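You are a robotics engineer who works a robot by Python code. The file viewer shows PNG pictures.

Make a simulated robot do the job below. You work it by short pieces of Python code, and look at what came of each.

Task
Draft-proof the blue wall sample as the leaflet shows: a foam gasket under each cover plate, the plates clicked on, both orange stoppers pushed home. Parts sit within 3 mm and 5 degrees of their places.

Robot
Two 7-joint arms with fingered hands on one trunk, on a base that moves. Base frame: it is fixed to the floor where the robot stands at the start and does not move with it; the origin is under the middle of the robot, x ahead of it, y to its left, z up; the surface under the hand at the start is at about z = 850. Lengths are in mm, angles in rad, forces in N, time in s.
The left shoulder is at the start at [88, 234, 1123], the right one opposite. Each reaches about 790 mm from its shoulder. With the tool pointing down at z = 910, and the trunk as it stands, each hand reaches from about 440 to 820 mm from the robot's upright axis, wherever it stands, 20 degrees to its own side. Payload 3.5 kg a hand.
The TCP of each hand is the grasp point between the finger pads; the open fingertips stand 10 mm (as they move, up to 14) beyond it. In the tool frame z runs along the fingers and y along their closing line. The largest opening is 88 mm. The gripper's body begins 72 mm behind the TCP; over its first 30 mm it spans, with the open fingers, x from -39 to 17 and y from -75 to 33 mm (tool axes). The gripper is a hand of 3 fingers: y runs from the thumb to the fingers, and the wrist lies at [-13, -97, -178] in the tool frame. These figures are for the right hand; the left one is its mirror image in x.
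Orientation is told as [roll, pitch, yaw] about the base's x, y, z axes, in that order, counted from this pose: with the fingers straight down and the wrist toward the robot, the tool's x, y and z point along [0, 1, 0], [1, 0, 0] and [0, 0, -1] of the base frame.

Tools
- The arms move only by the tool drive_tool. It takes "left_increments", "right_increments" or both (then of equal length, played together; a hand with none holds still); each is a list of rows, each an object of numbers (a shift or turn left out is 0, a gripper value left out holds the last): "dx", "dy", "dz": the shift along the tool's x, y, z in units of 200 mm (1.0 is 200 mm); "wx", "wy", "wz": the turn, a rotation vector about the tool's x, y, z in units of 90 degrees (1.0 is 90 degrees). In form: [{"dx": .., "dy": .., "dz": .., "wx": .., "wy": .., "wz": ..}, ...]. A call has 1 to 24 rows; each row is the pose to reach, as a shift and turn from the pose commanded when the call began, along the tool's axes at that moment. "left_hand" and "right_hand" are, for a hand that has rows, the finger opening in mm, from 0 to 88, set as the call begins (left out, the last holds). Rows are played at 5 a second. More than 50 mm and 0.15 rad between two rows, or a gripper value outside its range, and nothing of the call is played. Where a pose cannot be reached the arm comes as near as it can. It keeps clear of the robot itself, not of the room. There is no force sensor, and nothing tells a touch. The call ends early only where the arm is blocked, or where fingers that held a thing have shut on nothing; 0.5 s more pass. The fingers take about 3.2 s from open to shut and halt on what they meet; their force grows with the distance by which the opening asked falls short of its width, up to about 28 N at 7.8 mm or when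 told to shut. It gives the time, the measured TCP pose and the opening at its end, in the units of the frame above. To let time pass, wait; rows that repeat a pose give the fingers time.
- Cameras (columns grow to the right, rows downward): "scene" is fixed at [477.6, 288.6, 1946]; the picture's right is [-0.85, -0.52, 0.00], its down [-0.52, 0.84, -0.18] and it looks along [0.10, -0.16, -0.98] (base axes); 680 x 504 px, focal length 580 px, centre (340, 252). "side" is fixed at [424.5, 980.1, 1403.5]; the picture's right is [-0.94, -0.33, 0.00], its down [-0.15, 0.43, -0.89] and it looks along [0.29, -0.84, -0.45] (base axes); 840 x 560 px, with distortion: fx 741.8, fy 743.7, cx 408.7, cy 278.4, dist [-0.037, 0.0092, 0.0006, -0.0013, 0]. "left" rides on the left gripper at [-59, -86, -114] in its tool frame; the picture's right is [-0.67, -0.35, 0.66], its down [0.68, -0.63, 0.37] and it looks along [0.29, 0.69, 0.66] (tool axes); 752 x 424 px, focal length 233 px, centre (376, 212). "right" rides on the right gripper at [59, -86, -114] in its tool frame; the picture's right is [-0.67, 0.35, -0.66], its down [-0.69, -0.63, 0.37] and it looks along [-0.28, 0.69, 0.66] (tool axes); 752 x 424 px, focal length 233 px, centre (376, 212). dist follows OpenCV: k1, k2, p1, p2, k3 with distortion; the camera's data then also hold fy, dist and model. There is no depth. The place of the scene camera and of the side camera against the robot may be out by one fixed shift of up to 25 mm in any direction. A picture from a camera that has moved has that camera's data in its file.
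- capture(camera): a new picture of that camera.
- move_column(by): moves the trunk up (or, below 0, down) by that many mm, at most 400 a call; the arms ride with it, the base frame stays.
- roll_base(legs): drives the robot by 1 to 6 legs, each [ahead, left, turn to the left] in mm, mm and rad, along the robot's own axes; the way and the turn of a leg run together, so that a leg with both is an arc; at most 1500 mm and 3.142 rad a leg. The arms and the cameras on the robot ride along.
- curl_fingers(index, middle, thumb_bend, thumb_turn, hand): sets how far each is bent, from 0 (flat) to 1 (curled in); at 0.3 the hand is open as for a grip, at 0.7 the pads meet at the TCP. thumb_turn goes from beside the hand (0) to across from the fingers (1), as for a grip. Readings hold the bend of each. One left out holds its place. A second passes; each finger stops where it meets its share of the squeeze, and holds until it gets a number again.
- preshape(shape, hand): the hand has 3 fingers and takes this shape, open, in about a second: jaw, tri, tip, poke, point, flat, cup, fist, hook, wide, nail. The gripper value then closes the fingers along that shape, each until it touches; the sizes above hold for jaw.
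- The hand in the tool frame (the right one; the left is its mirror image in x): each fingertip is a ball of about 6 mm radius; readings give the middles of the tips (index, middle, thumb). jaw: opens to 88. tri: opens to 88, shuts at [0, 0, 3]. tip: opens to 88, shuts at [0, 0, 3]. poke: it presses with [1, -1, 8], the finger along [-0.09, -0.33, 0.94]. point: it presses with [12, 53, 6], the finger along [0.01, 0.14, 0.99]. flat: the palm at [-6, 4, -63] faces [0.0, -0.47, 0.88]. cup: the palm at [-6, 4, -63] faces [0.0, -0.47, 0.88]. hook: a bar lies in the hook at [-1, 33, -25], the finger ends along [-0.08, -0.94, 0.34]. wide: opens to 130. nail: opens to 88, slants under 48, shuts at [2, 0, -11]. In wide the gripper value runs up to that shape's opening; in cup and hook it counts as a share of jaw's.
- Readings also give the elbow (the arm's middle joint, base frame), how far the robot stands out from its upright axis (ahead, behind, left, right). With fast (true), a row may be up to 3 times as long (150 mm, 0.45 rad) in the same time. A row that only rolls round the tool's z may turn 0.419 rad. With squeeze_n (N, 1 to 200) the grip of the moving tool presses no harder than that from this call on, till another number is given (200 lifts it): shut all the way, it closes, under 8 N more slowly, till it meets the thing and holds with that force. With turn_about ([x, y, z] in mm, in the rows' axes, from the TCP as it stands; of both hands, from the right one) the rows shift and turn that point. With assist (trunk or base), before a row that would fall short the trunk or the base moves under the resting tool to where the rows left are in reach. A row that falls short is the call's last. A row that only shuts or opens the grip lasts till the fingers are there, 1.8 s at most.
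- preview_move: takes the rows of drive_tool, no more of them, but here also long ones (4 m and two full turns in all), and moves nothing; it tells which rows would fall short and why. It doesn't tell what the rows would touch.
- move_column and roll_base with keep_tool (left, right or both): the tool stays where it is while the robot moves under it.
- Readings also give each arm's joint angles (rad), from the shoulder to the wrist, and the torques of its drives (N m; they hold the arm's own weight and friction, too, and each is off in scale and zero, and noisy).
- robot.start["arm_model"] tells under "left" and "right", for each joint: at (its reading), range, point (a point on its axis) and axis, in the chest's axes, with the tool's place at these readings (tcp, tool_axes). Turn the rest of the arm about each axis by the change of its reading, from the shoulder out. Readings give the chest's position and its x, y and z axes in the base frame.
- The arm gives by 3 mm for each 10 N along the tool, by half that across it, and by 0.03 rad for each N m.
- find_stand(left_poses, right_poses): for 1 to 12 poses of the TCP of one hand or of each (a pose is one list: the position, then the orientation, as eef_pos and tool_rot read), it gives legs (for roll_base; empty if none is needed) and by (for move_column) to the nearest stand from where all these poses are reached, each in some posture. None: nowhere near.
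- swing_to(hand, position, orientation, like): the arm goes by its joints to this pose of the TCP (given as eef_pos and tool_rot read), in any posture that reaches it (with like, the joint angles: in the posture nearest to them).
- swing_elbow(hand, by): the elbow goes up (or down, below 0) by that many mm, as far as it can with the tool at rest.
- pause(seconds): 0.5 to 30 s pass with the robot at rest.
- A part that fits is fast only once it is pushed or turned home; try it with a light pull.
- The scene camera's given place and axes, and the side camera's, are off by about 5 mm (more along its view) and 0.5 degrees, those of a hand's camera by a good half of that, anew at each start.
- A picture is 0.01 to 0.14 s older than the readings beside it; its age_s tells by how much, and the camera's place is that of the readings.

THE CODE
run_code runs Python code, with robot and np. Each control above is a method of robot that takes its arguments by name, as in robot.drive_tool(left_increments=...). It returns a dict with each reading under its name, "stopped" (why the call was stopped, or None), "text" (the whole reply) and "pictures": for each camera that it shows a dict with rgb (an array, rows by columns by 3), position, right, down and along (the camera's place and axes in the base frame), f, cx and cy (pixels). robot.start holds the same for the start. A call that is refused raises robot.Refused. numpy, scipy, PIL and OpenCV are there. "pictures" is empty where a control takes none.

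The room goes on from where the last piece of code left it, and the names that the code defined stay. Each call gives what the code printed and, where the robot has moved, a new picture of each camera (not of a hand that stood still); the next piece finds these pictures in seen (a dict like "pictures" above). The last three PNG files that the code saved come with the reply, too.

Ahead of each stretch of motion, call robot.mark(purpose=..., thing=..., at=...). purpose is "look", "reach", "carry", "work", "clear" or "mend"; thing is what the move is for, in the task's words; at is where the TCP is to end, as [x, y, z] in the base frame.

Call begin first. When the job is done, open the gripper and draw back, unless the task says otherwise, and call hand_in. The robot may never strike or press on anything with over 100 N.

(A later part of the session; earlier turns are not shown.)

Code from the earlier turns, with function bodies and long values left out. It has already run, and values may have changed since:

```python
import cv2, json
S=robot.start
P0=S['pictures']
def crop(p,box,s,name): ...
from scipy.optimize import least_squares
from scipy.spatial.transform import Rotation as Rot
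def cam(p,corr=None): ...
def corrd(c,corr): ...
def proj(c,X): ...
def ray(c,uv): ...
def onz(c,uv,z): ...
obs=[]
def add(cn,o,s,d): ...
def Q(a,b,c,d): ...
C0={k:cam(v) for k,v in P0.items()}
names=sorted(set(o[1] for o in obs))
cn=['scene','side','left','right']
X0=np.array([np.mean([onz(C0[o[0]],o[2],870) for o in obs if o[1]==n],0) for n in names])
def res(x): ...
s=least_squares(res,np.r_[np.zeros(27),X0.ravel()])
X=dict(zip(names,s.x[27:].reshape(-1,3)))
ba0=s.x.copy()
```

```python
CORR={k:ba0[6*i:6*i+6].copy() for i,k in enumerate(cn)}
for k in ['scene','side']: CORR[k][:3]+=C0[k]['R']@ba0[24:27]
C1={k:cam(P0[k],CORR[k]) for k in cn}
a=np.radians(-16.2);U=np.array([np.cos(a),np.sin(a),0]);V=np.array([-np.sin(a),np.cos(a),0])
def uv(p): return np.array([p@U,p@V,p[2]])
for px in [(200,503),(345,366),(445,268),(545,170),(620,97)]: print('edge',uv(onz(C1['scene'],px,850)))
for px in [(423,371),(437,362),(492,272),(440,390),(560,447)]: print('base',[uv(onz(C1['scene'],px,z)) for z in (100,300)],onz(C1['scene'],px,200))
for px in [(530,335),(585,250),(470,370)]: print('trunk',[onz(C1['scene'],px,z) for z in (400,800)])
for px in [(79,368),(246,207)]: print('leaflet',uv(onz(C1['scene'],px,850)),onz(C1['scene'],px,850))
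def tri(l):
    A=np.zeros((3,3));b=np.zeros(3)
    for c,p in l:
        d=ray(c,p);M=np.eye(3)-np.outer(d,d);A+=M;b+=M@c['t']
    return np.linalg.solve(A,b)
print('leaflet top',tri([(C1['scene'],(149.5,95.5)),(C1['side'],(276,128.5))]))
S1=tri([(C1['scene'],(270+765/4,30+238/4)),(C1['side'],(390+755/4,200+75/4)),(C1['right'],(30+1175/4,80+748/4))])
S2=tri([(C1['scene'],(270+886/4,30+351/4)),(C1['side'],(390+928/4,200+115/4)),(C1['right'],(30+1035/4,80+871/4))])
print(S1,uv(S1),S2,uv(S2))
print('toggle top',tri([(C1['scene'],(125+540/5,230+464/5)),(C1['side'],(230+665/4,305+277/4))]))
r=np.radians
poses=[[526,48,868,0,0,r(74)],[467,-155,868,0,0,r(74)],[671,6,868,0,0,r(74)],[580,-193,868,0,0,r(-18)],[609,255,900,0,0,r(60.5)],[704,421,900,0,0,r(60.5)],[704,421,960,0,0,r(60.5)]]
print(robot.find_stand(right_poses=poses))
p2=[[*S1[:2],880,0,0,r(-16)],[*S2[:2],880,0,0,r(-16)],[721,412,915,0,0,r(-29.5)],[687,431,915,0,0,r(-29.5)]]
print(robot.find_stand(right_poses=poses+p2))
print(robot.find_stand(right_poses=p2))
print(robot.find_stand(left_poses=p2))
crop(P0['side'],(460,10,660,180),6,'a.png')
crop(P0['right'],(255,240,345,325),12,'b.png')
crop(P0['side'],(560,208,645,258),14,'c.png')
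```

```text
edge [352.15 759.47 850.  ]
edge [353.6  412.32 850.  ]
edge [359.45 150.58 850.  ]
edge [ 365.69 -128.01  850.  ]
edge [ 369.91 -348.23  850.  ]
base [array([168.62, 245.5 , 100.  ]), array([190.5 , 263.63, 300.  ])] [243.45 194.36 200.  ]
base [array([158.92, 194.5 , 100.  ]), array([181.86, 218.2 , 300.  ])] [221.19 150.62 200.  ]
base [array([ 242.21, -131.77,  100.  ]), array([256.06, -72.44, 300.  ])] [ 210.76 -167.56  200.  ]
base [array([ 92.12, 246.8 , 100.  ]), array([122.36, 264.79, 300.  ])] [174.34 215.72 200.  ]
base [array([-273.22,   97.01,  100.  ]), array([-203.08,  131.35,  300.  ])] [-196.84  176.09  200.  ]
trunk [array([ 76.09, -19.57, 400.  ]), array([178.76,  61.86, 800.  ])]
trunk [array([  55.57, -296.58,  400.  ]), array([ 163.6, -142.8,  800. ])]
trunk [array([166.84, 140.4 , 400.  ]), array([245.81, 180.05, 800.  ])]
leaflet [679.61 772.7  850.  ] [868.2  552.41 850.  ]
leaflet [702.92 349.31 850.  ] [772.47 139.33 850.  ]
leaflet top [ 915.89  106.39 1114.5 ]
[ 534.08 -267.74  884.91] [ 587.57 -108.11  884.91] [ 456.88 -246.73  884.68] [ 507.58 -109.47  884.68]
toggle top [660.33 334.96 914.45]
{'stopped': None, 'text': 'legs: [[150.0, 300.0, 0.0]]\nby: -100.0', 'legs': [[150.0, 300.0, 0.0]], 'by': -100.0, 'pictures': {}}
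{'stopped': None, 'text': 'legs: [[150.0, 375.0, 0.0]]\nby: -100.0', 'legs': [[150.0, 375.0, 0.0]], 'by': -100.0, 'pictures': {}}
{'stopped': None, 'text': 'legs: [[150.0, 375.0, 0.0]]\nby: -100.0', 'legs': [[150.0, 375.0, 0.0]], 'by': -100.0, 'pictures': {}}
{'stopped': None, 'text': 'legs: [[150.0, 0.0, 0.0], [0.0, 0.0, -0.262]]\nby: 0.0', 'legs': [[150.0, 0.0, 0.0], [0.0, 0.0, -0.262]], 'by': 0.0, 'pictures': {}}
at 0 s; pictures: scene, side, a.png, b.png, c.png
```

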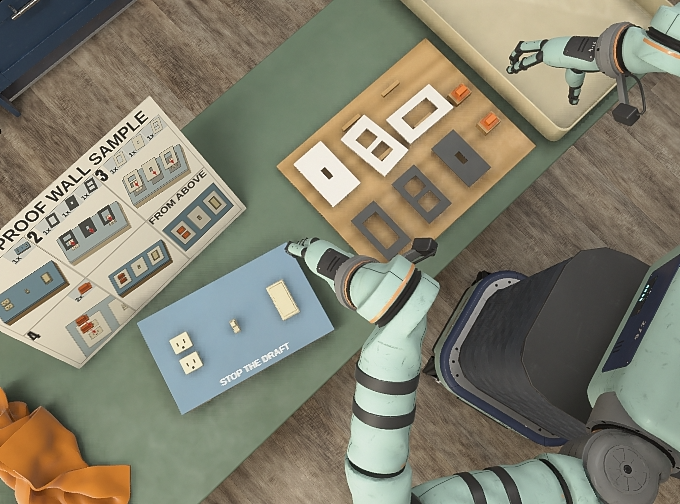

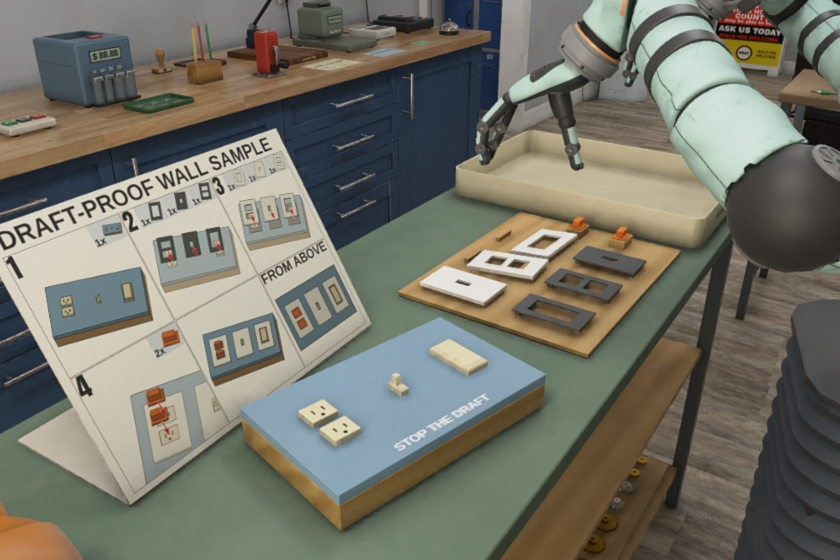

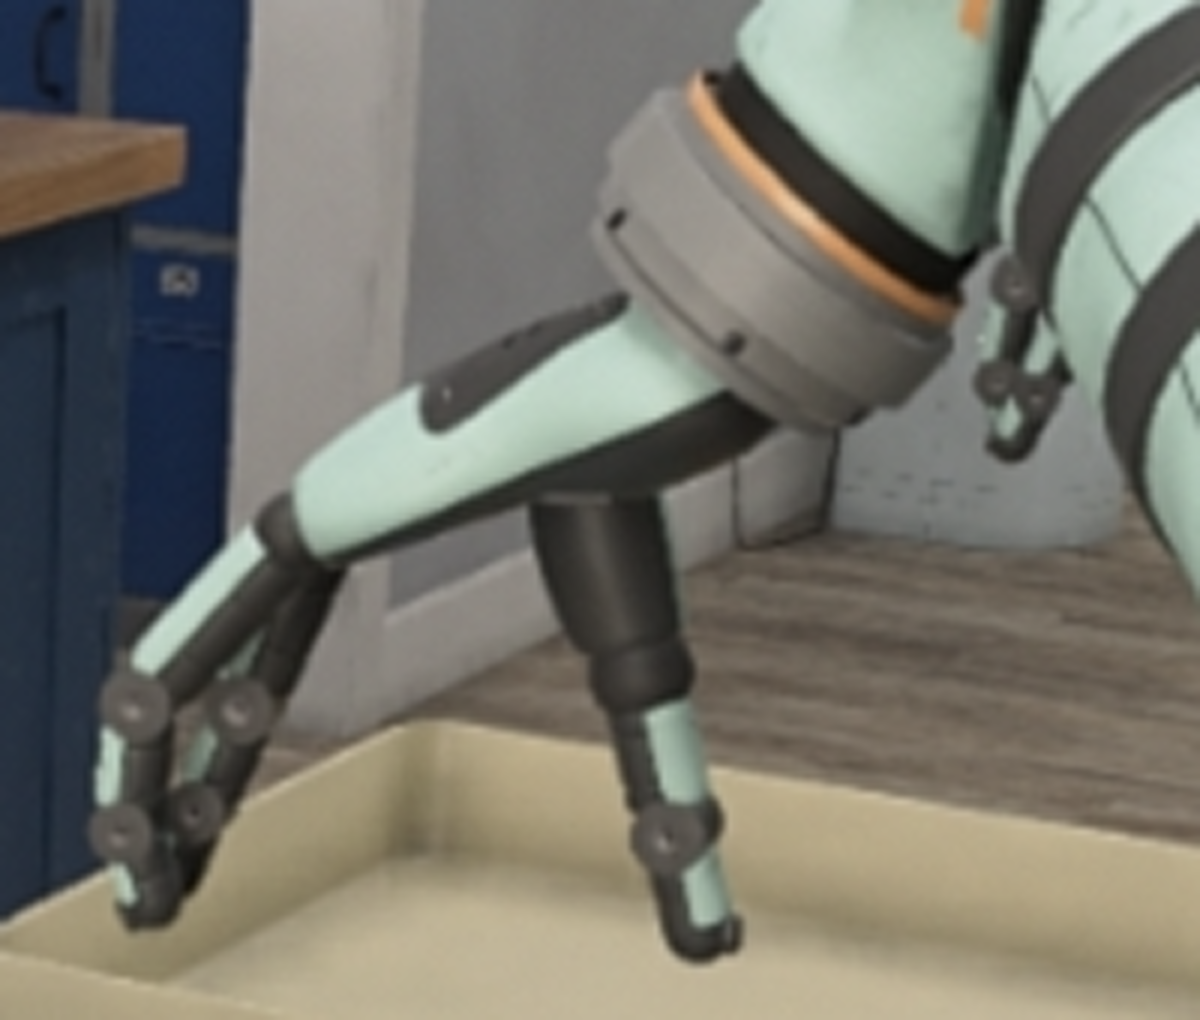

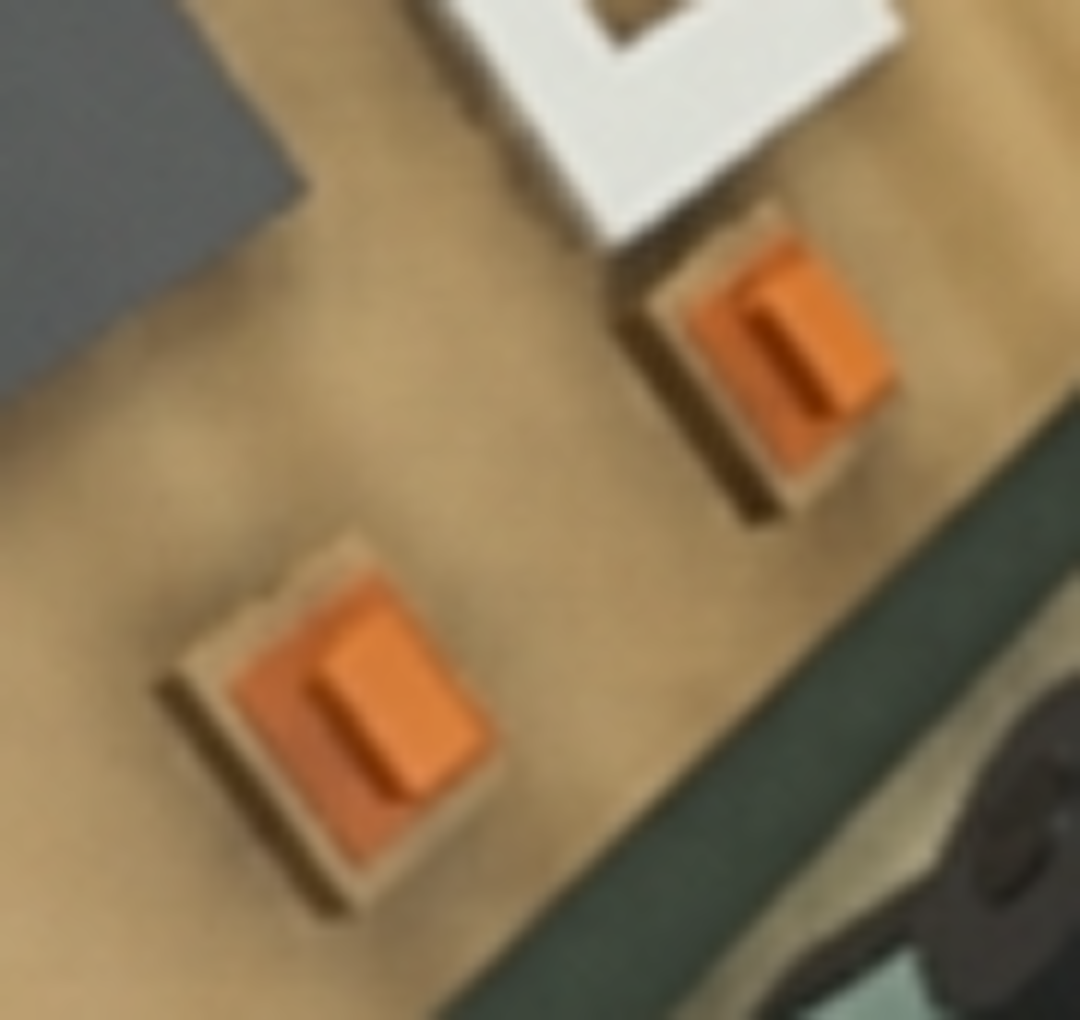

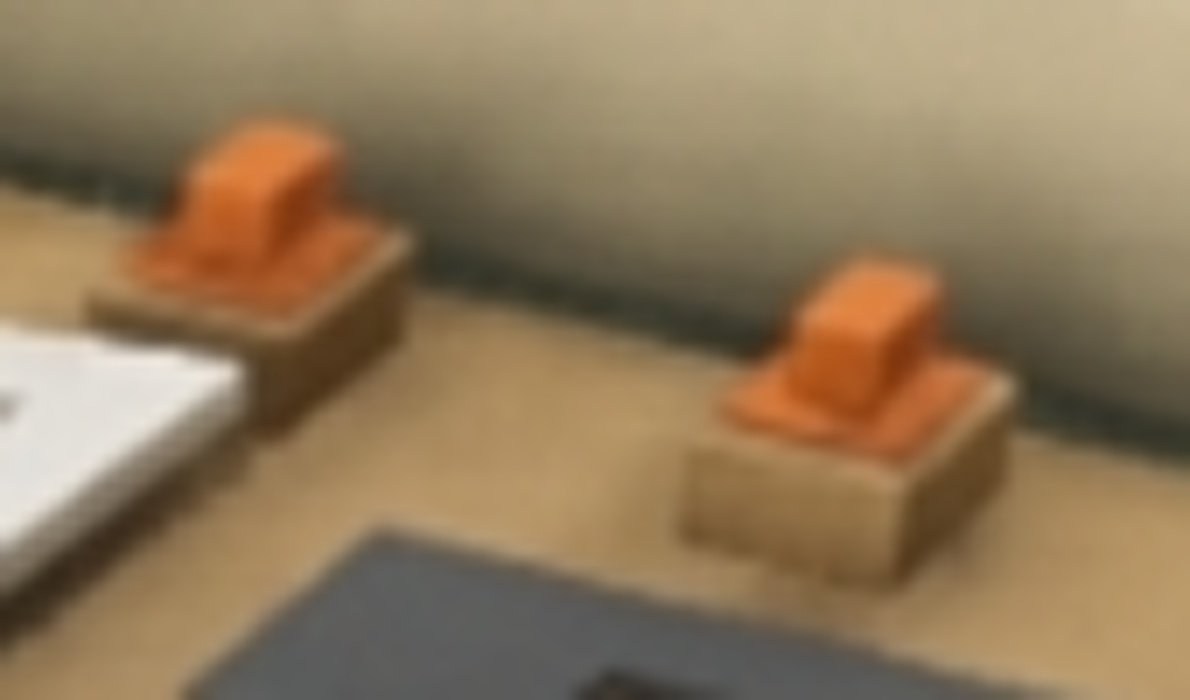

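```python
AM=S['arm_model']
R0=np.array([[0,1,0],[1,0,0],[0,0,-1]],float).T
def Rrpy(rpy): return Rot.from_euler('xyz',rpy).as_matrix()@R0
def rpyR(R): return Rot.from_matrix(R@R0.T).as_euler('xyz')
def Ryaw(d): return Rrpy([0,0,np.radians(d)])
def fk(h,q):
    m=AM[h];R=np.eye(3);t=np.zeros(3);pts=[]
    for i in range(7):
        p=np.array(m['point'][i]);ax=np.array(m['axis'][i]);ax=ax/np.linalg.norm(ax)
        pts.append(R@p+t)
        Ri=Rot.from_rotvec(ax*(q[i]-m['at'][i])).as_matrix()
        t=t+R@(p-Ri@p);R=R@Ri
    return R@np.array(m['tcp'])+t,R@np.array(m['tool_axes']).T,np.array(pts)
def ik(h,p,R,cp,cR,q0):
    rg=np.array(AM[h]['range']);pl=cR.T@(np.array(p)-cp);Rl=cR.T@R
    def f(q):
        a,b,_=fk(h,q);return np.r_[a-pl,200*Rot.from_matrix(b@Rl.T).as_rotvec(),0.5*(q-q0)]
    s=least_squares(f,np.clip(q0,rg[:,0]+.03,rg[:,1]-.03),bounds=(rg[:,0]+.02,rg[:,1]-.02),max_nfev=60)
    return s.x,np.linalg.norm(s.fun[:6])
cp0=np.array(S['chest position']);cR0=np.array(S['chest axes']).T
q0=np.array(S['right_joint angles'])
for (bu,bv,hd) in [(70,400,-15),(70,360,-15),(70,440,-15),(50,400,-8)]:
    Rz=Rot.from_euler('z',hd,degrees=True).as_matrix();cp=Rz@cp0+bu*U+bv*V;cR=Rz@cR0
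    print(bu,bv,hd,bu*U+bv*V)
    for P in poses+p2:
        q,e=ik('right',P[:3],Rrpy(P[3:]),cp,cR,q0)
        print('  ',np.array(P[:3]).round(),round(np.degrees(P[5])),q,round(e,1),uv(cR@fk('right',q)[2][3]+cp).round())
```

```text
70 400 -15 [178.82 364.59   0.  ]
   [526  48 868] 74 [ 2.18  1.28 -2.55  2.24 -2.12  0.02 -2.98] 56.9 [ 353.  -31. 1252.]
   [ 467 -155  868] 74 [-0.86  2.55  0.04  1.47 -2.46 -1.28 -2.05] 0.0 [ 320.  -28. 1248.]
   [671   6 868] 74 [ 1.98  0.94 -2.37  1.28 -2.84 -1.02 -1.53] 0.0 [ 425.   41. 1208.]
   [ 580 -193  868] -18 [ 1.19  1.66 -1.33  1.8  -2.14  0.73 -2.56] 0.0 [ 262. -117. 1156.]
   [609 255 900] 60 [ 2.12  0.81 -2.04  1.97 -1.58  0.3  -2.98] 3.9 [ 431.   96. 1247.]
   [704 421 900] 60 [ 2.03  0.28 -1.8   1.37 -1.57  0.51 -2.98] 20.5 [ 449.  245. 1188.]
   [704 421 960] 60 [ 2.11  0.35 -1.73  1.43 -1.57  0.61 -2.98] 26.5 [ 444.  233. 1220.]
   [ 534. -268.  880.] -16 [ 1.8   1.77 -2.12  1.66 -1.59  0.44 -2.98] 3.5 [ 239. -115. 1199.]
   [ 457. -247.  880.] -16 [ 1.45  2.03 -1.8   1.91 -1.68  0.43 -2.98] 0.0 [ 164. -123. 1206.]
   [721 412 915] -30 [ 1.92 -0.06 -1.44  1.01 -2.65  1.84 -1.97] 0.0 [ 420.  329. 1132.]
   [687 431 915] -30 [ 1.94 -0.07 -1.45  1.12 -2.67  1.92 -1.89] 0.0 [ 417.  333. 1138.]
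70 360 -15 [167.66 326.18   0.  ]
   [526  48 868] 74 [ 2.21  1.12 -2.55  2.01 -2.84 -0.46 -1.87] 13.4 [ 381.  -32. 1262.]
   [ 467 -155  868] 74 [-0.8   2.55  0.09  1.59 -2.54 -1.14 -2.02] 0.0 [ 317.  -64. 1257.]
   [671   6 868] 74 [ 2.    0.87 -2.36  1.31 -2.84 -0.94 -1.51] 0.0 [ 433.   22. 1211.]
   [ 580 -193  868] -18 [ 1.19  1.61 -1.29  1.88 -2.29  0.84 -2.43] 0.0 [ 274. -154. 1148.]
   [609 255 900] 60 [ 2.07  0.71 -1.94  1.88 -1.58  0.39 -2.98] 0.8 [ 443.   83. 1232.]
   [704 421 900] 60 [ 2.03  0.16 -1.78  1.23 -1.57  0.54 -2.98] 25.6 [ 440.  238. 1177.]
   [704 421 960] 60 [ 2.11  0.23 -1.7   1.29 -1.57  0.63 -2.98] 30.9 [ 437.  227. 1209.]
   [ 534. -268.  880.] -16 [ 1.24  1.78 -1.44  1.77 -1.87  0.6  -2.8 ] 0.0 [ 233. -162. 1177.]
   [ 457. -247.  880.] -16 [ 1.42  2.02 -1.74  2.04 -1.99  0.48 -2.65] 0.0 [ 168. -163. 1206.]
   [721 412 915] -30 [ 1.96 -0.27 -1.43  0.65 -2.59  1.75 -2.06] 0.0 [ 380.  339. 1123.]
   [687 431 915] -30 [ 1.99 -0.25 -1.44  0.81 -2.61  1.84 -1.97] 0.0 [ 382.  337. 1130.]
70 440 -15 [189.98 403.     0.  ]
   [526  48 868] 74 [ 2.13  1.4  -2.55  2.24 -2.24  0.04 -2.98] 72.6 [ 330.  -18. 1238.]
   [ 467 -155  868] 74 [-0.96  2.53  0.04  1.31 -2.39 -1.43 -2.05] 0.0 [ 322.    4. 1232.]
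   [671   6 868] 74 [ 1.94  1.   -2.37  1.23 -2.84 -1.11 -1.55] 0.0 [ 417.   63. 1202.]
   [ 580 -193  868] -18 [ 1.17  1.69 -1.35  1.7  -1.95  0.64 -2.74] 0.0 [ 254.  -79. 1159.]
   [609 255 900] 60 [ 2.18  0.89 -2.16  2.05 -1.58  0.21 -2.98] 8.4 [ 417.  114. 1262.]
   [704 421 900] 60 [ 2.03  0.4  -1.84  1.5  -1.57  0.48 -2.98] 17.3 [ 453.  253. 1200.]
   [704 421 960] 60 [ 2.11  0.47 -1.76  1.55 -1.57  0.58 -2.98] 24.1 [ 446.  239. 1230.]
   [ 534. -268.  880.] -16 [ 1.81  1.78 -2.17  1.6  -1.59  0.4  -2.98] 18.1 [ 236.  -76. 1198.]
   [ 457. -247.  880.] -16 [ 0.95  2.03 -1.37  1.85 -1.58  0.33 -2.98] 14.2 [ 170.  -80. 1215.]
   [721 412 915] -30 [ 1.88  0.1  -1.45  1.25 -2.7   1.89 -1.92] 0.0 [ 442.  325. 1136.]
   [687 431 915] -30 [ 1.91  0.08 -1.46  1.35 -2.71  1.97 -1.85] 0.0 [ 438.  332. 1142.]
50 400 -8 [159.61 370.17   0.  ]
   [526  48 868] 74 [ 2.13  1.47 -2.55  2.27 -2.22  0.1  -2.98] 65.0 [ 347.  -39. 1234.]
   [ 467 -155  868] 74 [-0.78  2.38 -0.06  1.48 -2.55 -1.27 -2.02] 0.0 [ 315.  -34. 1246.]
   [671   6 868] 74 [ 1.98  1.09 -2.43  1.31 -2.84 -1.02 -1.56] 0.0 [ 427.   45. 1212.]
   [ 580 -193  868] -18 [ 1.23  1.81 -1.49  1.8  -2.06  0.6  -2.51] 0.0 [ 268. -100. 1180.]
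   [609 255 900] 60 [ 2.13  0.95 -2.12  2.02 -1.58  0.28 -2.98] 2.6 [ 433.  100. 1252.]
   [704 421 900] 60 [ 2.    0.43 -1.84  1.43 -1.57  0.51 -2.98] 16.4 [ 458.  247. 1193.]
   [704 421 960] 60 [ 2.08  0.5  -1.77  1.48 -1.57  0.61 -2.98] 22.8 [ 452.  234. 1224.]
   [ 534. -268.  880.] -16 [ 1.24  1.92 -1.6   1.68 -1.59  0.44 -2.98] 7.5 [ 237. -106. 1196.]
   [ 457. -247.  880.] -16 [ 1.23  2.14 -1.71  1.91 -1.57  0.32 -2.98] 4.0 [ 176. -104. 1224.]
   [721 412 915] -30 [ 1.86  0.12 -1.45  1.13 -2.69  1.89 -1.94] 0.0 [ 436.  326. 1133.]
   [687 431 915] -30 [ 1.89  0.1  -1.46  1.23 -2.7   1.96 -1.87] 0.0 [ 433.  332. 1139.]
at 0 s; pictures: none, as the robot has not moved
```

```python
import time
def rodr(ax,a):
    K=np.array([[0,-ax[2],ax[1]],[ax[2],0,-ax[0]],[-ax[1],ax[0],0]]);return np.eye(3)+np.sin(a)*K+(1-np.cos(a))*K@K
AMn={h:dict(p=np.array(AM[h]['point']),a=np.array([np.array(x)/np.linalg.norm(x) for x in AM[h]['axis']]),at=np.array(AM[h]['at']),tcp=np.array(AM[h]['tcp']),T=np.array(AM[h]['tool_axes']).T,rg=np.array(AM[h]['range'])) for h in AM}
def fkj(h,q):
    m=AMn[h];R=np.eye(3);t=np.zeros(3);pts=np.zeros((7,3));axs=np.zeros((7,3))
    for i in range(7):
        p=m['p'][i];pts[i]=R@p+t;axs[i]=R@m['a'][i]
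        Ri=rodr(m['a'][i],q[i]-m['at'][i]);t=t+R@(p-Ri@p);R=R@Ri
    e=R@m['tcp']+t
    J=np.vstack([np.cross(axs,e-pts).T,200*axs.T])
    return e,R@m['T'],pts,J
def ik2(h,p,R,cp,cR,q0,n=60,mid=0.1):
    rg=AMn[h]['rg'];pl=cR.T@(np.array(p)-cp);Rl=cR.T@R;q=np.array(q0,float);c=rg.mean(1);w=(rg[:,1]-rg[:,0])/2
    for i in range(n):
        e,Rr,pts,J=fkj(h,q);M=Rl@Rr.T
        er=np.r_[pl-e,200*cv2.Rodrigues(M)[0].ravel()]
        Ji=J.T@np.linalg.inv(J@J.T+100*np.eye(6))
        dq=Ji@er
        if i<n-8: dq+=(np.eye(7)-Ji@J)@(-mid*3*((q-c)/w)**5)
        dq*=min(1,.4/(abs(dq).max()+1e-9));q=np.clip(q+dq,rg[:,0]+.02,rg[:,1]-.02)
    return q,np.linalg.norm(er),cR@pts[3]+cp
rng=np.random.default_rng(0)
def enum(h,P,cp,cR,N=25):
    out=[];rg=AMn[h]['rg']
    for i in range(N):
        q0=np.r_[np.array([1.6,1.1,-1,1.6])+rng.normal(0,.4,4),rng.uniform(-2.7,2.7,3)]
        q,e,el=ik2(h,P[:3],Rrpy(P[3:]),cp,cR,q0)
        if e<1 and all(abs(q-o[0]).max()>.7 for o in out): out.append((q,min((q-rg[:,0]).min(),(rg[:,1]-q).min()),el))
    return out
def stand(bu,bv,hd):
    Rz=Rot.from_euler('z',hd,degrees=True).as_matrix();return Rz@cp0+bu*U+bv*V,Rz@cR0
t=time.time()
cp,cR=stand(60,380,-15)
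for P in poses+p2:
    print(np.array(P[:3]).round(),round(np.degrees(P[5])))
    for q,m,el in enum('right',P,cp,cR): print('     ',q,round(m,2),uv(el).round())
print('LEFT')
cp,cR=stand(60,60,-15)
for P in poses+p2:
    P=list(P)
    if P[5]>0.5:P[5]-=np.pi
    print(np.array(P[:3]).round(),round(np.degrees(P[5])))
    for q,m,el in enum('left',P,cp,cR): print('     ',q,round(m,2),uv(el).round())
print(time.time()-t)
```

```text
[526  48 868] 74
      [ 2.15 -0.26  2.43  1.99  1.03  2.19 -0.46] 0.13 [ 391.  331. 1165.]
      [ 0.88  1.25 -0.74  1.99 -1.7   1.29  1.99] 0.52 [ 303. -109. 1049.]
      [ 1.01  1.33 -0.94  2.    2.2  -1.15 -0.51] 0.51 [ 308. -111. 1080.]
      [ 1.54  1.42 -1.62  2.01 -1.2   0.82  1.92] 0.5 [ 326.  -98. 1160.]
[ 467 -155  868] 74
      [ 0.39  1.35 -0.16  1.59  2.55 -1.8  -0.83] 0.32 [ 219. -143. 1041.]
      [-0.95  2.39  0.36  1.48 -0.32  1.2   0.66] 0.18 [ 288.  -78. 1230.]
      [ 1.06  1.69 -1.24  1.63 -1.07  1.34  1.1 ] 0.88 [ 240. -142. 1153.]
      [ 1.9   0.35  2.28  1.62  0.67  2.26 -0.73] 0.29 [ 454.  144. 1158.]
      [ 0.55  1.55 -0.53  1.6  -1.38  1.54  1.18] 0.91 [ 224. -149. 1099.]
[671   6 868] 74
      [ 1.53  1.03 -1.49  1.24 -1.14  1.22  1.51] 1.07 [ 404.  -21. 1119.]
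      [ 2.02  0.83 -2.49  1.23 -2.66 -1.03 -1.6 ] 0.08 [ 426.   52. 1213.]
      [ 1.08  0.77 -0.52  1.23  2.16 -1.81 -0.53] 0.7 [389.  -1. 999.]
[ 580 -193  868] -18
      [-0.94  2.45  0.49  1.65  1.43 -0.26  1.11] 0.12 [ 301.  -63. 1237.]
      [ 0.83  1.54 -0.82  1.79  1.37 -0.96  0.98] 0.73 [ 254. -140. 1109.]
      [ 1.42  1.62 -1.58  1.8  -2.18  0.71 -2.45] 0.56 [ 271. -128. 1166.]
      [ 1.31 -0.12  1.44  1.8   2.    1.99  1.37] 0.28 [405. 222. 970.]
      [ 0.47  1.08 -0.07  1.77  1.32 -1.5   0.84] 0.75 [ 246. -110.  976.]
      [ 1.2  -0.1   1.31  1.8   0.3  -2.06 -0.32] 0.3 [394. 208. 946.]
      [ 0.67  0.32  0.58  1.78  1.   -2.14  0.46] 0.72 [308.  60. 868.]
      [ 0.47  0.95  0.05  1.77 -2.83  1.64  2.96] 0.03 [250. -90. 945.]
[609 255 900] 60
      [ 1.19  0.6  -0.85  1.87  1.64 -1.48  0.43] 0.64 [415.  57. 997.]
      [ 2.4   0.53 -2.4   1.87 -2.16 -0.18 -1.9 ] 0.17 [ 401.  170. 1302.]
      [ 1.16  0.57 -0.81  1.87 -2.4   1.53  2.68] 0.33 [411.  61. 986.]
      [ 2.33  0.59 -2.31  1.87  0.24  0.12  1.77] 0.25 [ 409.  149. 1290.]
[704 421 900] 60
      [ 2.21  0.07 -2.15  1.07 -0.36  0.49  2.39] 0.42 [ 407.  291. 1210.]
      [ 1.57  0.09 -1.05  1.07  1.63 -1.22  0.23] 0.49 [ 433.  241. 1056.]
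      [ 1.68  0.14 -1.23  1.07 -1.95  1.07  2.78] 0.22 [ 439.  238. 1085.]
      [ 2.36 -0.07 -2.47  1.06 -2.42 -0.53 -1.  ] 0.1 [ 376.  329. 1227.]
[704 421 960] 60
      [ 2.14  0.2  -1.81  1.09 -1.    0.71  2.7 ] 0.3 [ 422.  257. 1214.]
      [ 1.75  0.16 -1.14  1.09 -1.97  1.2   2.75] 0.25 [ 442.  238. 1113.]
      [ 2.47 -0.02 -2.45  1.08 -2.45 -0.64 -0.87] 0.12 [ 363.  323. 1262.]
      [ 1.7   0.13 -1.05  1.09  1.76 -1.28  0.29] 0.54 [ 440.  240. 1098.]
[ 534. -268.  880.] -16
      [ 0.39  1.55 -0.31  1.64  1.62 -0.95  0.54] 0.87 [ 207. -153. 1094.]
      [ 0.97  1.74 -1.13  1.67  1.7  -0.65  0.5 ] 0.82 [ 224. -145. 1161.]
      [ 1.19  1.76 -1.39  1.68 -1.74  0.6  -2.95] 0.05 [ 228. -142. 1172.]
      [1.49 0.15 1.74 1.68 1.86 1.99 1.05] 0.55 [ 442.  161. 1031.]
      [ 1.43  0.14  1.67  1.68  0.11 -2.04 -0.7 ] 0.54 [ 436.  158. 1015.]
      [ 0.33  1.15  0.14  1.64 -2.47  1.43  2.85] 0.15 [ 212. -129.  990.]
      [ 0.39  0.92  0.33  1.64  1.41 -1.71  0.5 ] 0.87 [231. -93. 938.]
[ 457. -247.  880.] -16
      [ 0.93  2.   -1.27  1.95  1.58 -0.42  0.56] 0.57 [ 168. -141. 1211.]
      [-0.35  1.6   0.31  1.88  1.57 -0.85  0.58] 0.63 [ 133. -161. 1121.]
      [ 0.77  2.   -1.12  1.94 -1.76  0.41 -2.79] 0.22 [ 170. -140. 1213.]
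      [-0.35  2.34 -0.31  1.88 -2.   -0.07 -1.99] 0.23 [ 231.  -85. 1279.]
      [0.73 0.25 1.08 1.94 2.2  2.67 1.23] 0.19 [316.  73. 869.]
      [1.67 0.21 1.98 1.94 1.67 2.04 0.64] 0.57 [ 453.  161. 1083.]
      [ 0.03  1.02  0.46  1.91 -2.57  1.6   2.75] 0.25 [ 142. -122.  956.]
      [-0.01  2.09 -0.43  1.9  -1.59  0.26 -2.75] 0.25 [ 187. -125. 1238.]
[721 412 915] -30
      [ 1.56 -0.38 -0.6   0.78  2.47  2.1  -2.55] 0.02 [ 362.  350. 1040.]
      [ 2.16 -0.18 -1.85  0.79 -2.01  1.49 -1.86] 0.22 [ 374.  351. 1170.]
      [ 1.82 -0.19 -1.21  0.79  1.42 -1.91  2.2 ] 0.21 [ 391.  334. 1100.]
[687 431 915] -30
      [ 1.99 -0.16 -1.49  0.93  1.73 -1.82  2.37] 0.25 [ 389.  337. 1140.]
      [ 2.22 -0.18 -1.84  0.93 -2.    1.52 -1.74] 0.23 [ 368.  354. 1186.]
      [ 1.54 -0.35 -0.76  0.92  2.5   2.27 -2.54] 0.05 [ 364.  345. 1034.]
LEFT
[526  48 868] -106
      [ 1.37  1.2  -1.32  1.99 -1.51  0.94  2.2 ] 0.53 [ 345.  520. 1111.]
      [ 1.07  1.1  -0.92  1.98  2.05 -1.24 -0.29] 0.54 [ 333.  520. 1044.]
[ 467 -155  868] -106
      [ 1.23  0.43 -0.95  1.7   1.69 -1.42  0.15] 0.81 [410. 343. 985.]
      [ 1.29  0.47 -1.03  1.71 -2.17  1.32  2.54] 0.46 [ 418.  349. 1005.]
      [ 2.34  0.32 -2.36  1.7  -2.22 -0.34 -1.87] 0.2 [ 402.  225. 1271.]
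      [ 2.17  0.46 -2.13  1.71 -0.34  0.25  2.07] 0.43 [ 424.  275. 1239.]
      [ 0.79 -0.33 -0.16  1.68  2.6   2.49  1.32] 0.07 [289. 173. 881.]
[671   6 868] -106
      [ 1.59  0.86 -1.53  1.2  -1.14  1.15  1.62] 1.04 [ 414.  429. 1118.]
      [ 1.14 -0.02  0.51  1.18  2.36  2.73  0.55] 0.13 [388. 253. 946.]
      [ 1.16  0.62 -0.58  1.18  2.07 -1.75 -0.48] 0.79 [397. 408. 998.]
      [ 2.04  0.66 -2.48  1.18 -2.6  -0.99 -1.56] 0.09 [ 428.  352. 1211.]
      [ 1.84 -0.25  2.01  1.19 -0.22 -2.22 -1.38] 0.15 [ 408.  152. 1095.]
      [ 1.86 -0.25  2.04  1.19  1.33  2.2   0.19] 0.15 [ 409.  152. 1099.]
[ 580 -193  868] -18
      [ 2.08  0.26 -1.96  1.4  -2.18  1.1  -1.67] 0.61 [ 428.  221. 1197.]
      [ 1.19  0.03 -0.73  1.39  0.86 -2.02  1.66] 0.43 [388. 233. 954.]
      [ 1.2   0.04 -0.75  1.39  2.68  2.02 -2.8 ] 0.18 [391. 236. 956.]
[609 255 900] -120
      [ 1.13  1.47 -1.04  1.55 -1.37  1.66  1.05] 0.96 [ 272.  570. 1122.]
      [ 0.86  1.33 -0.59  1.54  2.68 -1.88 -0.87] 0.18 [ 268.  569. 1070.]
      [ 1.97  0.18  2.24  1.55 -0.8  -2.4  -2.16] 0.33 [ 440.  255. 1167.]
[704 421 900] -120
[704 421 960] -120
[ 534. -268.  880.] -16
      [ 2.12  0.   -1.9   1.13 -2.06  1.21 -1.77] 0.4 [ 403.  148. 1182.]
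      [ 1.56 -0.04 -1.11  1.12  1.16 -1.86  1.96] 0.36 [ 411.  180. 1043.]
      [ 1.33 -0.21 -0.73  1.11  2.6   2.   -2.71] 0.19 [375. 157. 985.]
[ 457. -247.  880.] -16
      [ 1.33 -0.12 -0.99  1.43  2.6   2.31 -2.62] 0.26 [385. 179. 982.]
      [ 1.64  0.03 -1.3   1.44  1.41 -2.02  2.36] 0.43 [ 421.  190. 1066.]
      [ 2.24  0.01 -1.89  1.44 -2.13  1.28 -1.49] 0.42 [ 390.  142. 1216.]
[721 412 915] -30
      [ 0.48  1.46 -0.19  1.4  -1.82  1.19  2.5 ] 0.5 [ 202.  593. 1078.]
      [ 1.24  1.73 -1.37  1.43 -1.19  0.77  2.47] 0.53 [ 214.  586. 1172.]
      [-0.87  2.37  0.26  1.28 -0.03  0.6   1.83] 0.19 [ 260.  529. 1237.]
      [ 0.65  1.63 -0.58  1.41  2.14 -0.97 -0.1 ] 0.72 [ 203.  594. 1126.]
      [1.6  0.37 1.81 1.43 1.63 2.12 0.74] 0.74 [ 438.  348. 1082.]
      [ 1.61  0.37  1.82  1.43 -0.08 -2.11 -0.96] 0.75 [ 439.  348. 1085.]
      [ 0.51  1.05  0.3   1.4   1.7  -1.73  0.14] 1.11 [232. 557. 982.]
[687 431 915] -30
      [ 1.08  1.85 -1.27  1.54 -1.11  0.72  2.42] 0.58 [ 181.  589. 1185.]
      [ 1.67  0.41  1.91  1.54 -0.17 -2.13 -1.11] 0.65 [ 440.  353. 1106.]
      [ 0.23  1.37  0.17  1.5   1.91 -1.34  0.06] 0.95 [ 168.  595. 1048.]
      [ 0.2   1.47  0.07  1.5  -1.82  1.2   2.49] 0.51 [ 164.  599. 1075.]
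      [ 0.94  1.85 -1.12  1.54  2.39 -0.73 -0.33] 0.47 [ 180.  590. 1182.]
      [-0.93  2.08  0.58  1.41  2.75 -0.62 -0.6 ] 0.12 [ 196.  571. 1212.]
      [1.72 0.43 1.97 1.54 1.49 2.06 0.57] 0.6 [ 440.  354. 1120.]
      [-0.66  2.25  0.11  1.43 -0.17  0.56  1.88] 0.32 [ 222.  547. 1243.]
5.627508640289307
at 0 s; pictures: none, as the robot has not moved
```

```python
from scipy.spatial.transform import Slerp
CMD={'left':(np.array(S['left_eef_pos']),Rrpy(S['left_tool_rot'])),'right':(np.array(S['right_eef_pos']),Rrpy(S['right_tool_rot']))}
def rows_of(h,ps):
    p0,Rc=CMD[h];out=[]
    for p,R in ps:
        d=Rc.T@(np.array(p)-p0)/200;w=Rot.from_matrix(Rc.T@R).as_rotvec()/(np.pi/2)
        out.append(dict(dx=d[0],dy=d[1],dz=d[2],wx=w[0],wy=w[1],wz=w[2]))
    return [{k:float(v) for k,v in o.items()} for o in out]
def path(h,wps,R1=None,step=42,rstep=0.13,rad=30,n=None,rspan=(0,1)):
    p0,Rc=CMD[h];R1=Rc if R1 is None else R1
    W=[p0]+[np.array(w,float) for w in wps];pts=[W[0]]
    for i in range(1,len(W)-1):
        a,b,c=W[i-1:i+2];r1=min(rad,np.linalg.norm(a-b)*.5);r2=min(rad*2,np.linalg.norm(c-b)*.5)
        s=b+(a-b)/np.linalg.norm(a-b)*r1;e=b+(c-b)/np.linalg.norm(c-b)*r2
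        pts+=[(1-t)**2*s+2*t*(1-t)*b+t*t*e for t in np.linspace(0,1,9)]
    pts=np.array(pts+[W[-1]]);L=np.r_[0,np.cumsum(np.linalg.norm(np.diff(pts,axis=0),axis=1))]
    rv=Rot.from_matrix(R1@Rc.T).as_rotvec()
    for N in ([n] if n else range(1,25)):
        t=np.arange(N+1)/N;k=.25
        s=np.where(t<k,t*t/(2*k),np.where(t>1-k,(1-k)-(1-t)**2/(2*k),t-k/2))/(1-k)
        sr=np.clip((t-rspan[0])/(rspan[1]-rspan[0]),0,1)
        if np.diff(s).max()*L[-1]<=step and np.diff(sr).max()*np.linalg.norm(rv)<=rstep:break
    return [(np.array([np.interp(a*L[-1],L,pts[:,j]) for j in range(3)]),Rot.from_rotvec(rv*b).as_matrix()@Rc) for a,b in zip(s[1:],sr[1:])]
LOG=[]
def show(o,h='right'):
    print('t',o['t'],'stopped',o['stopped'],'| pos',o[h+'_eef_pos'],'rot',np.degrees(o[h+'_tool_rot']),'w',o[h+'_gripper_width'],'tips',o[h+'_fingertips'])
    print('   cmd',CMD[h][0],np.degrees(rpyR(CMD[h][1])),'q',o[h+'_joint angles'],'tq',o[h+'_joint torques'],'elbow',o[h+'_elbow'])
def play(ps,h='right',hand=None,**kw):
    global last
    a={h+'_increments':rows_of(h,ps)}
    if hand is not None:a[h+'_hand']=float(hand)
    o=robot.drive_tool(**a,**kw);CMD[h]=(np.array(ps[-1][0],float),ps[-1][1]);last=o;LOG.append(o);show(o,h)
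    if o['stopped']:print(o['text'])
    return o
def prev(ps,h='right'):
    print(robot.preview_move(**{h+'_increments':rows_of(h,ps)})['text'])
def sim(ps,h,o):
    q=np.array(o[h+'_joint angles'])
    for p,R in ps:
        q,e,el=ik2(h,p,R,np.array(o['chest position']),np.array(o['chest axes']).T,q,n=12)
        print(p.round(),q,round(e,1),el.round())
for tgt,yw in [((190,560,780),50),((190,500,780),30)]:
    ps=path('left',[(300,480,1040),tgt],Ryaw(yw),rad=150,step=48)
    print(len(ps));prev(ps,'left');sim(ps[::2],'left',S)
```

```text
19
every row is in reach
left fingertips at the last pose, as now bent (base frame): [[224.0, 595.0, 780.0], [214.0, 605.0, 779.0], [157.0, 522.0, 781.0]]
[ 546.  192. 1131.] [ 1.77  1.19 -0.96  1.82  1.98 -1.97  1.69] 0.0 [ 307.  426. 1204.]
[ 521.  221. 1122.] [ 1.8   1.33 -1.04  1.94  2.   -1.93  1.78] 0.0 [ 276.  452. 1216.]
[ 471.  279. 1103.] [ 1.75  1.6  -1.05  2.16  2.02 -1.85  1.8 ] 0.0 [ 207.  495. 1218.]
[ 412.  349. 1081.] [ 1.62  1.97 -1.03  2.34  1.99 -1.64  1.66] 0.0 [ 102.  518. 1224.]
[ 353.  416. 1054.] [ 1.55  2.35 -1.17  2.44  1.9  -1.34  1.4 ] 0.0 [  -6.  498. 1235.]
[ 299.  473. 1003.] [ 1.56  2.55 -1.49  2.49  1.67 -1.08  1.21] 19.6 [ -61.  475. 1228.]
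[254. 513. 930.] [ 1.36  2.55 -1.77  2.48  1.2  -0.69  1.3 ] 44.3 [ -56.  468. 1247.]
[220. 538. 850.] [ 1.4   2.54 -2.16  2.38  0.55 -0.58  1.75] 0.0 [ -63.  470. 1233.]
[197. 555. 798.] [ 1.51  2.44 -2.44  2.27  0.2  -0.62  2.12] 0.0 [ -45.  490. 1211.]
[190. 560. 780.] [ 1.49  2.34 -2.5   2.24  0.1  -0.71  2.38] 0.0 [ -21.  502. 1209.]
19
every row is in reach
left fingertips at the last pose, as now bent (base frame): [[234.0, 521.0, 780.0], [228.0, 533.0, 779.0], [145.0, 475.0, 781.0]]
[ 546.  192. 1131.] [ 1.76  1.19 -0.95  1.81  1.98 -1.96  1.66] 0.0 [ 306.  427. 1203.]
[ 522.  220. 1122.] [ 1.76  1.33 -1.    1.94  2.   -1.91  1.71] 0.0 [ 276.  454. 1211.]
[ 473.  277. 1104.] [ 1.69  1.61 -0.99  2.14  2.01 -1.79  1.67] 0.0 [ 206.  497. 1213.]
[ 415.  345. 1083.] [ 1.53  1.99 -0.95  2.31  1.99 -1.52  1.47] 0.0 [  96.  517. 1226.]
[ 357.  410. 1056.] [ 1.49  2.37 -1.13  2.41  1.94 -1.19  1.14] 0.0 [ -11.  493. 1242.]
[ 301.  461. 1006.] [ 1.54  2.55 -1.48  2.47  1.78 -0.95  0.9 ] 26.3 [ -60.  474. 1231.]
[255. 487. 932.] [ 1.33  2.55 -1.76  2.49  1.32 -0.53  0.92] 49.6 [ -54.  467. 1251.]
[220. 495. 851.] [ 1.42  2.55 -2.2   2.46  0.51 -0.44  1.45] 18.7 [ -66.  471. 1229.]
[197. 499. 798.] [ 1.58  2.54 -2.52  2.37  0.08 -0.49  1.8 ] 0.0 [ -74.  477. 1200.]
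[190. 500. 780.] [ 1.56  2.44 -2.55  2.35 -0.15 -0.58  2.15] 27.8 [ -49.  491. 1203.]
at 0 s; pictures: scene, side
```

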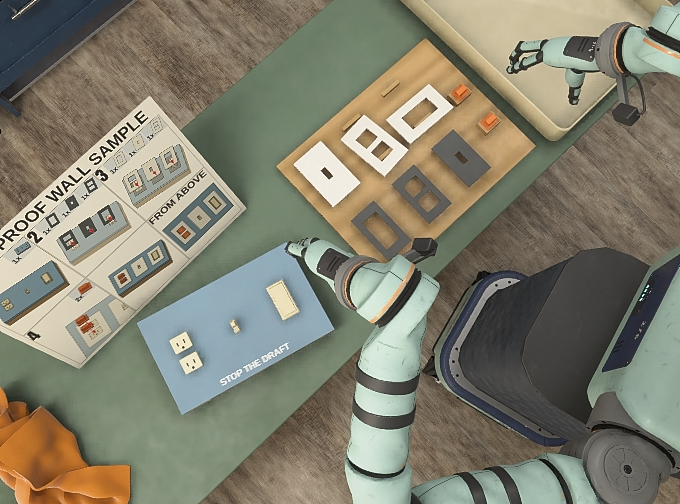

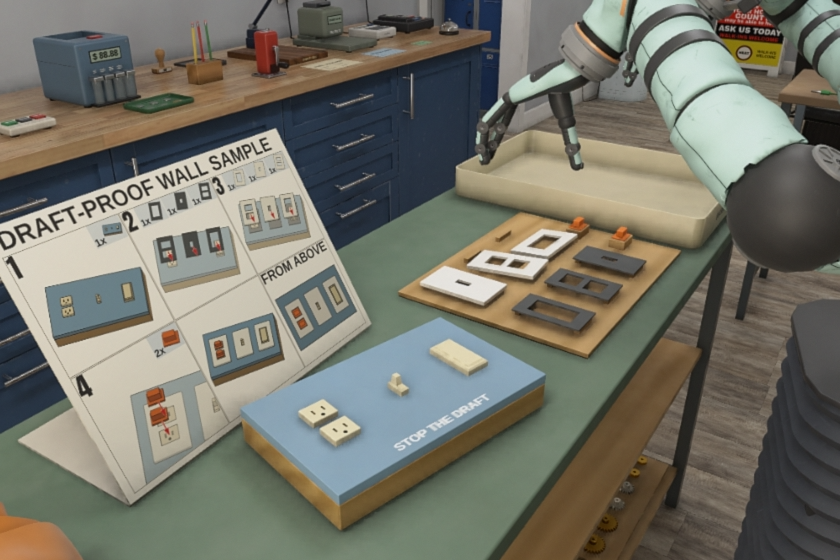

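```python
ps=path('left',[(350,540,1030),(190,630,800)],Ryaw(45),rad=200,step=48)
t=robot.preview_move(left_increments=rows_of('left',ps))['text'];print(len(ps),t)
assert 'every row' in t
robot.mark(purpose='clear',thing='idle left hand out of the way of the wall sample',at=[190,630,800])
o=play(ps,'left')
tb=65*U+395*V;th=np.radians(-15)
leg=Rot.from_euler('z',-th/2).apply(tb)/np.sinc(th/2/np.pi)
robot.mark(purpose='reach',thing='foam gasket for the rocker switch',at=[526,48,868])
o=robot.roll_base(legs=[[float(leg[0]),float(leg[1]),float(th)]]);print(tb);print(o['text']);last=o;LOG.append(o)
```

```text
20 every row is in reach
left fingertips at the last pose, as now bent (base frame): [[227.0, 662.0, 800.0], [218.0, 672.0, 799.0], [153.0, 595.0, 801.0]]
t 5.0 stopped None | pos [189.1, 630.0, 801.8] rot [-0.23  0.06 44.98] w 87.5 tips [[-5.6, 48.6, 1.3], [8.5, 49.8, 2.9], [0.6, -50.2, 1.0]]
   cmd [190. 630. 800.] [ 0.  0. 45.] q [1.62, 2.501, -2.435, 2.005, 0.52, -0.354, 1.604] tq [-1.55, 0.97, 4.22, -0.24, -0.09, 0.11, 0.08] elbow [-60.9, 487.5, 1195.2]
[172.62 361.18   0.  ]
t: 7.6
left_eef_pos: [516.8, 918.1, 802.9]
left_tool_rot: [-0.003, 0.001, 0.521]
left_gripper_width: 87.5
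left_shape: jaw
left_bend: [0.3, 0.3, 0.3, 0.97]
left_fingertips: [[-5.6, 48.6, 1.3], [8.5, 49.8, 2.9], [0.6, -50.2, 1.0]]
left_joint angles: [1.62, 2.505, -2.433, 2.009, 0.518, -0.354, 1.604]
left_joint torques: [-1.6, 0.78, 4.24, -0.12, -0.06, 0.08, 0.11]
left_elbow: [238.0, 843.2, 1196.1]
right_eef_pos: [526.6, 54.9, 1147.5]
right_tool_rot: [0.002, 0.002, -0.262]
right_gripper_width: 87.6
right_shape: jaw
right_bend: [0.3, 0.3, 0.3, 0.97]
right_fingertips: [[5.3, 48.5, 2.2], [-10.1, 49.7, 3.7], [0.3, -49.5, 0.8]]
right_joint angles: [1.96, 1.494, -1.016, 2.234, -2.154, 1.95, -2.552]
right_joint torques: [8.71, 0.66, 4.63, -2.92, -0.22, -0.33, 0.06]
right_elbow: [270.4, -155.0, 1244.2]
trunk travel left (down, up): [-190.0, 264.0]
robot x, y, heading: [173.7, 360.3, -0.265]
stands out: [485.0, 249.0, 685.0, 535.0]
chest position: [197.3, 351.7, 1111.5]
chest axes: [[0.9489, -0.2557, -0.185], [0.2604, 0.9655, 0.0012], [0.1783, -0.0494, 0.9827]]
at 8 s; pictures: scene, right, left, side
```

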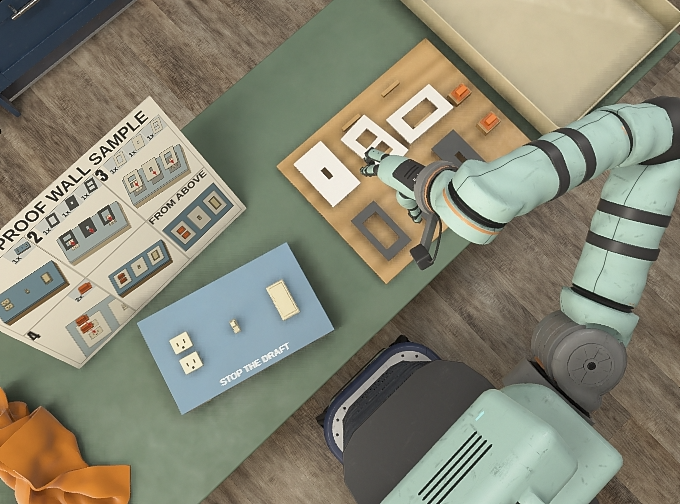

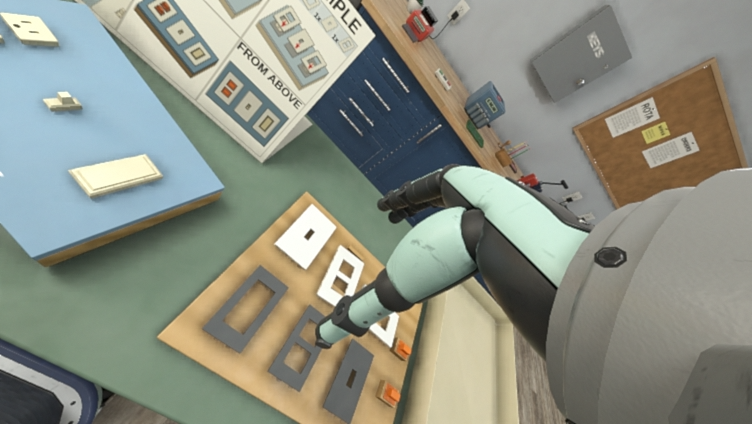

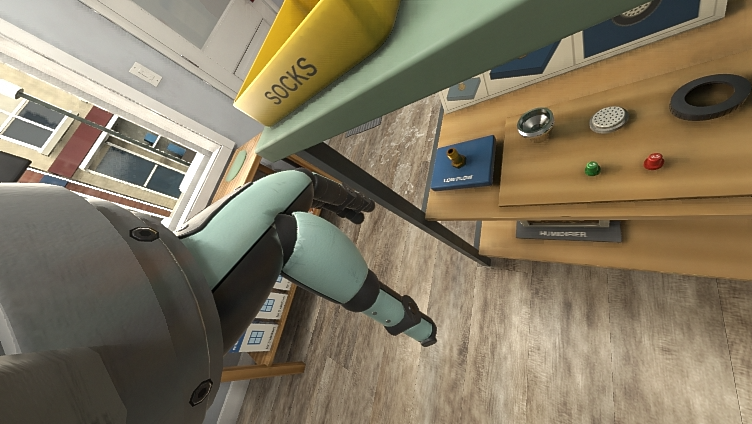

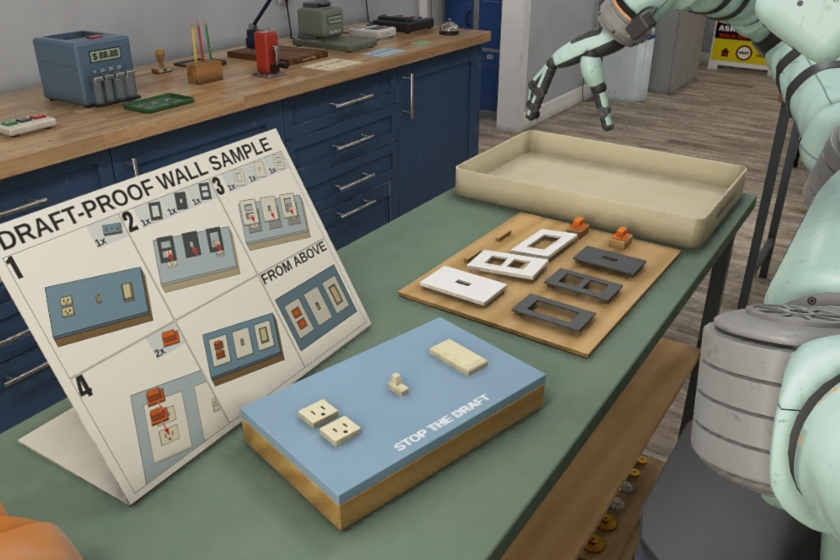

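```python
VIEWS=[dict(p=P0['right'],o=S,tag='start'),dict(p=seen['right'],o=last,tag='stand')]
PS1={k:seen[k] for k in ['scene','side']}
cp=np.array(last['chest position']);cR=np.array(last['chest axes']).T
qa=np.array(last['right_joint angles'])
for q0_ in ([1.3,1.4,-1,2,2.2,-1.2,-.5],[1.0,1.2,-.6,2,2.2,-1.5,-.5],[1.7,1.4,-1.4,2,2.4,-1.0,-.5]):
    q,e,el=ik2('right',[526,48,975],Ryaw(73.8),cp,cR,q0_,mid=0.02);print(q,e,el)
qb=ik2('right',[526,48,975],Ryaw(73.8),cp,cR,[1.3,1.4,-1,2,2.2,-1.2,-.5],mid=.02)[0]
for t in np.linspace(0,1,11):
    e,R,pts,J=fkj('right',qa+(qb-qa)*t);print((cR@e+cp).round(),np.degrees(rpyR(cR@R)).round())
CMD['right']=(np.array(last['right_eef_pos']),Rrpy(last['right_tool_rot']))
prev([((526,48,930),Ryaw(73.8)),((526,48,870),Ryaw(73.8)),((526,48,950),Ryaw(73.8)),((609,255,950),Ryaw(60.5)),((609,255,905),Ryaw(60.5)),((704,421,950),Ryaw(60.5)),((704,421,905),Ryaw(60.5))])
```

```text
[ 1.2   1.47 -0.87  2.03  2.48 -1.34 -0.41] 1.8542306677744433e-13 [ 258.73 -184.89 1136.33]
[ 0.99  1.33 -0.55  2.01  2.43 -1.54 -0.25] 1.2079226507921703e-13 [ 265.4  -182.96 1088.69]
[ 1.46  1.53 -1.19  2.04  2.54 -1.2  -0.53] 3.5277570268892787e-13 [ 256.8  -180.94 1171.84]
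[ 522.   57. 1150.] [  0.  -0. -15.]
[ 501.  125. 1134.] [20. 15. -8.]
[ 481.  189. 1159.] [48. 29.  2.]
[ 483.  226. 1218.] [84. 41. 15.]
[ 521.  221. 1281.] [130.  48.  38.]
[ 588.  177. 1310.] [-180.   45.   62.]
[ 655.  113. 1282.] [-137.   33.   77.]
[ 691.   56. 1200.] [-100.   20.   81.]
[ 675.   27. 1097.] [-66.   9.  79.]
[ 613.   29. 1012.] [-32.   3.  75.]
[526.  48. 975.] [-0.  0. 74.]
right hand would fall short: row 1, 2, 3, 4, 5, 6, 7 (row 1: joint 7 at its end (1 is at the shoulder); short by 124.0 mm and 0.873 rad; another posture of the arm reaches the last pose; with assist the robot looks for a place from which the rows are in reach)
right fingertips at the last pose, as now bent (base frame): [[724.0, 469.0, 904.0], [737.0, 463.0, 903.0], [680.0, 380.0, 905.0]]
at 8 s; pictures: scene, side
```

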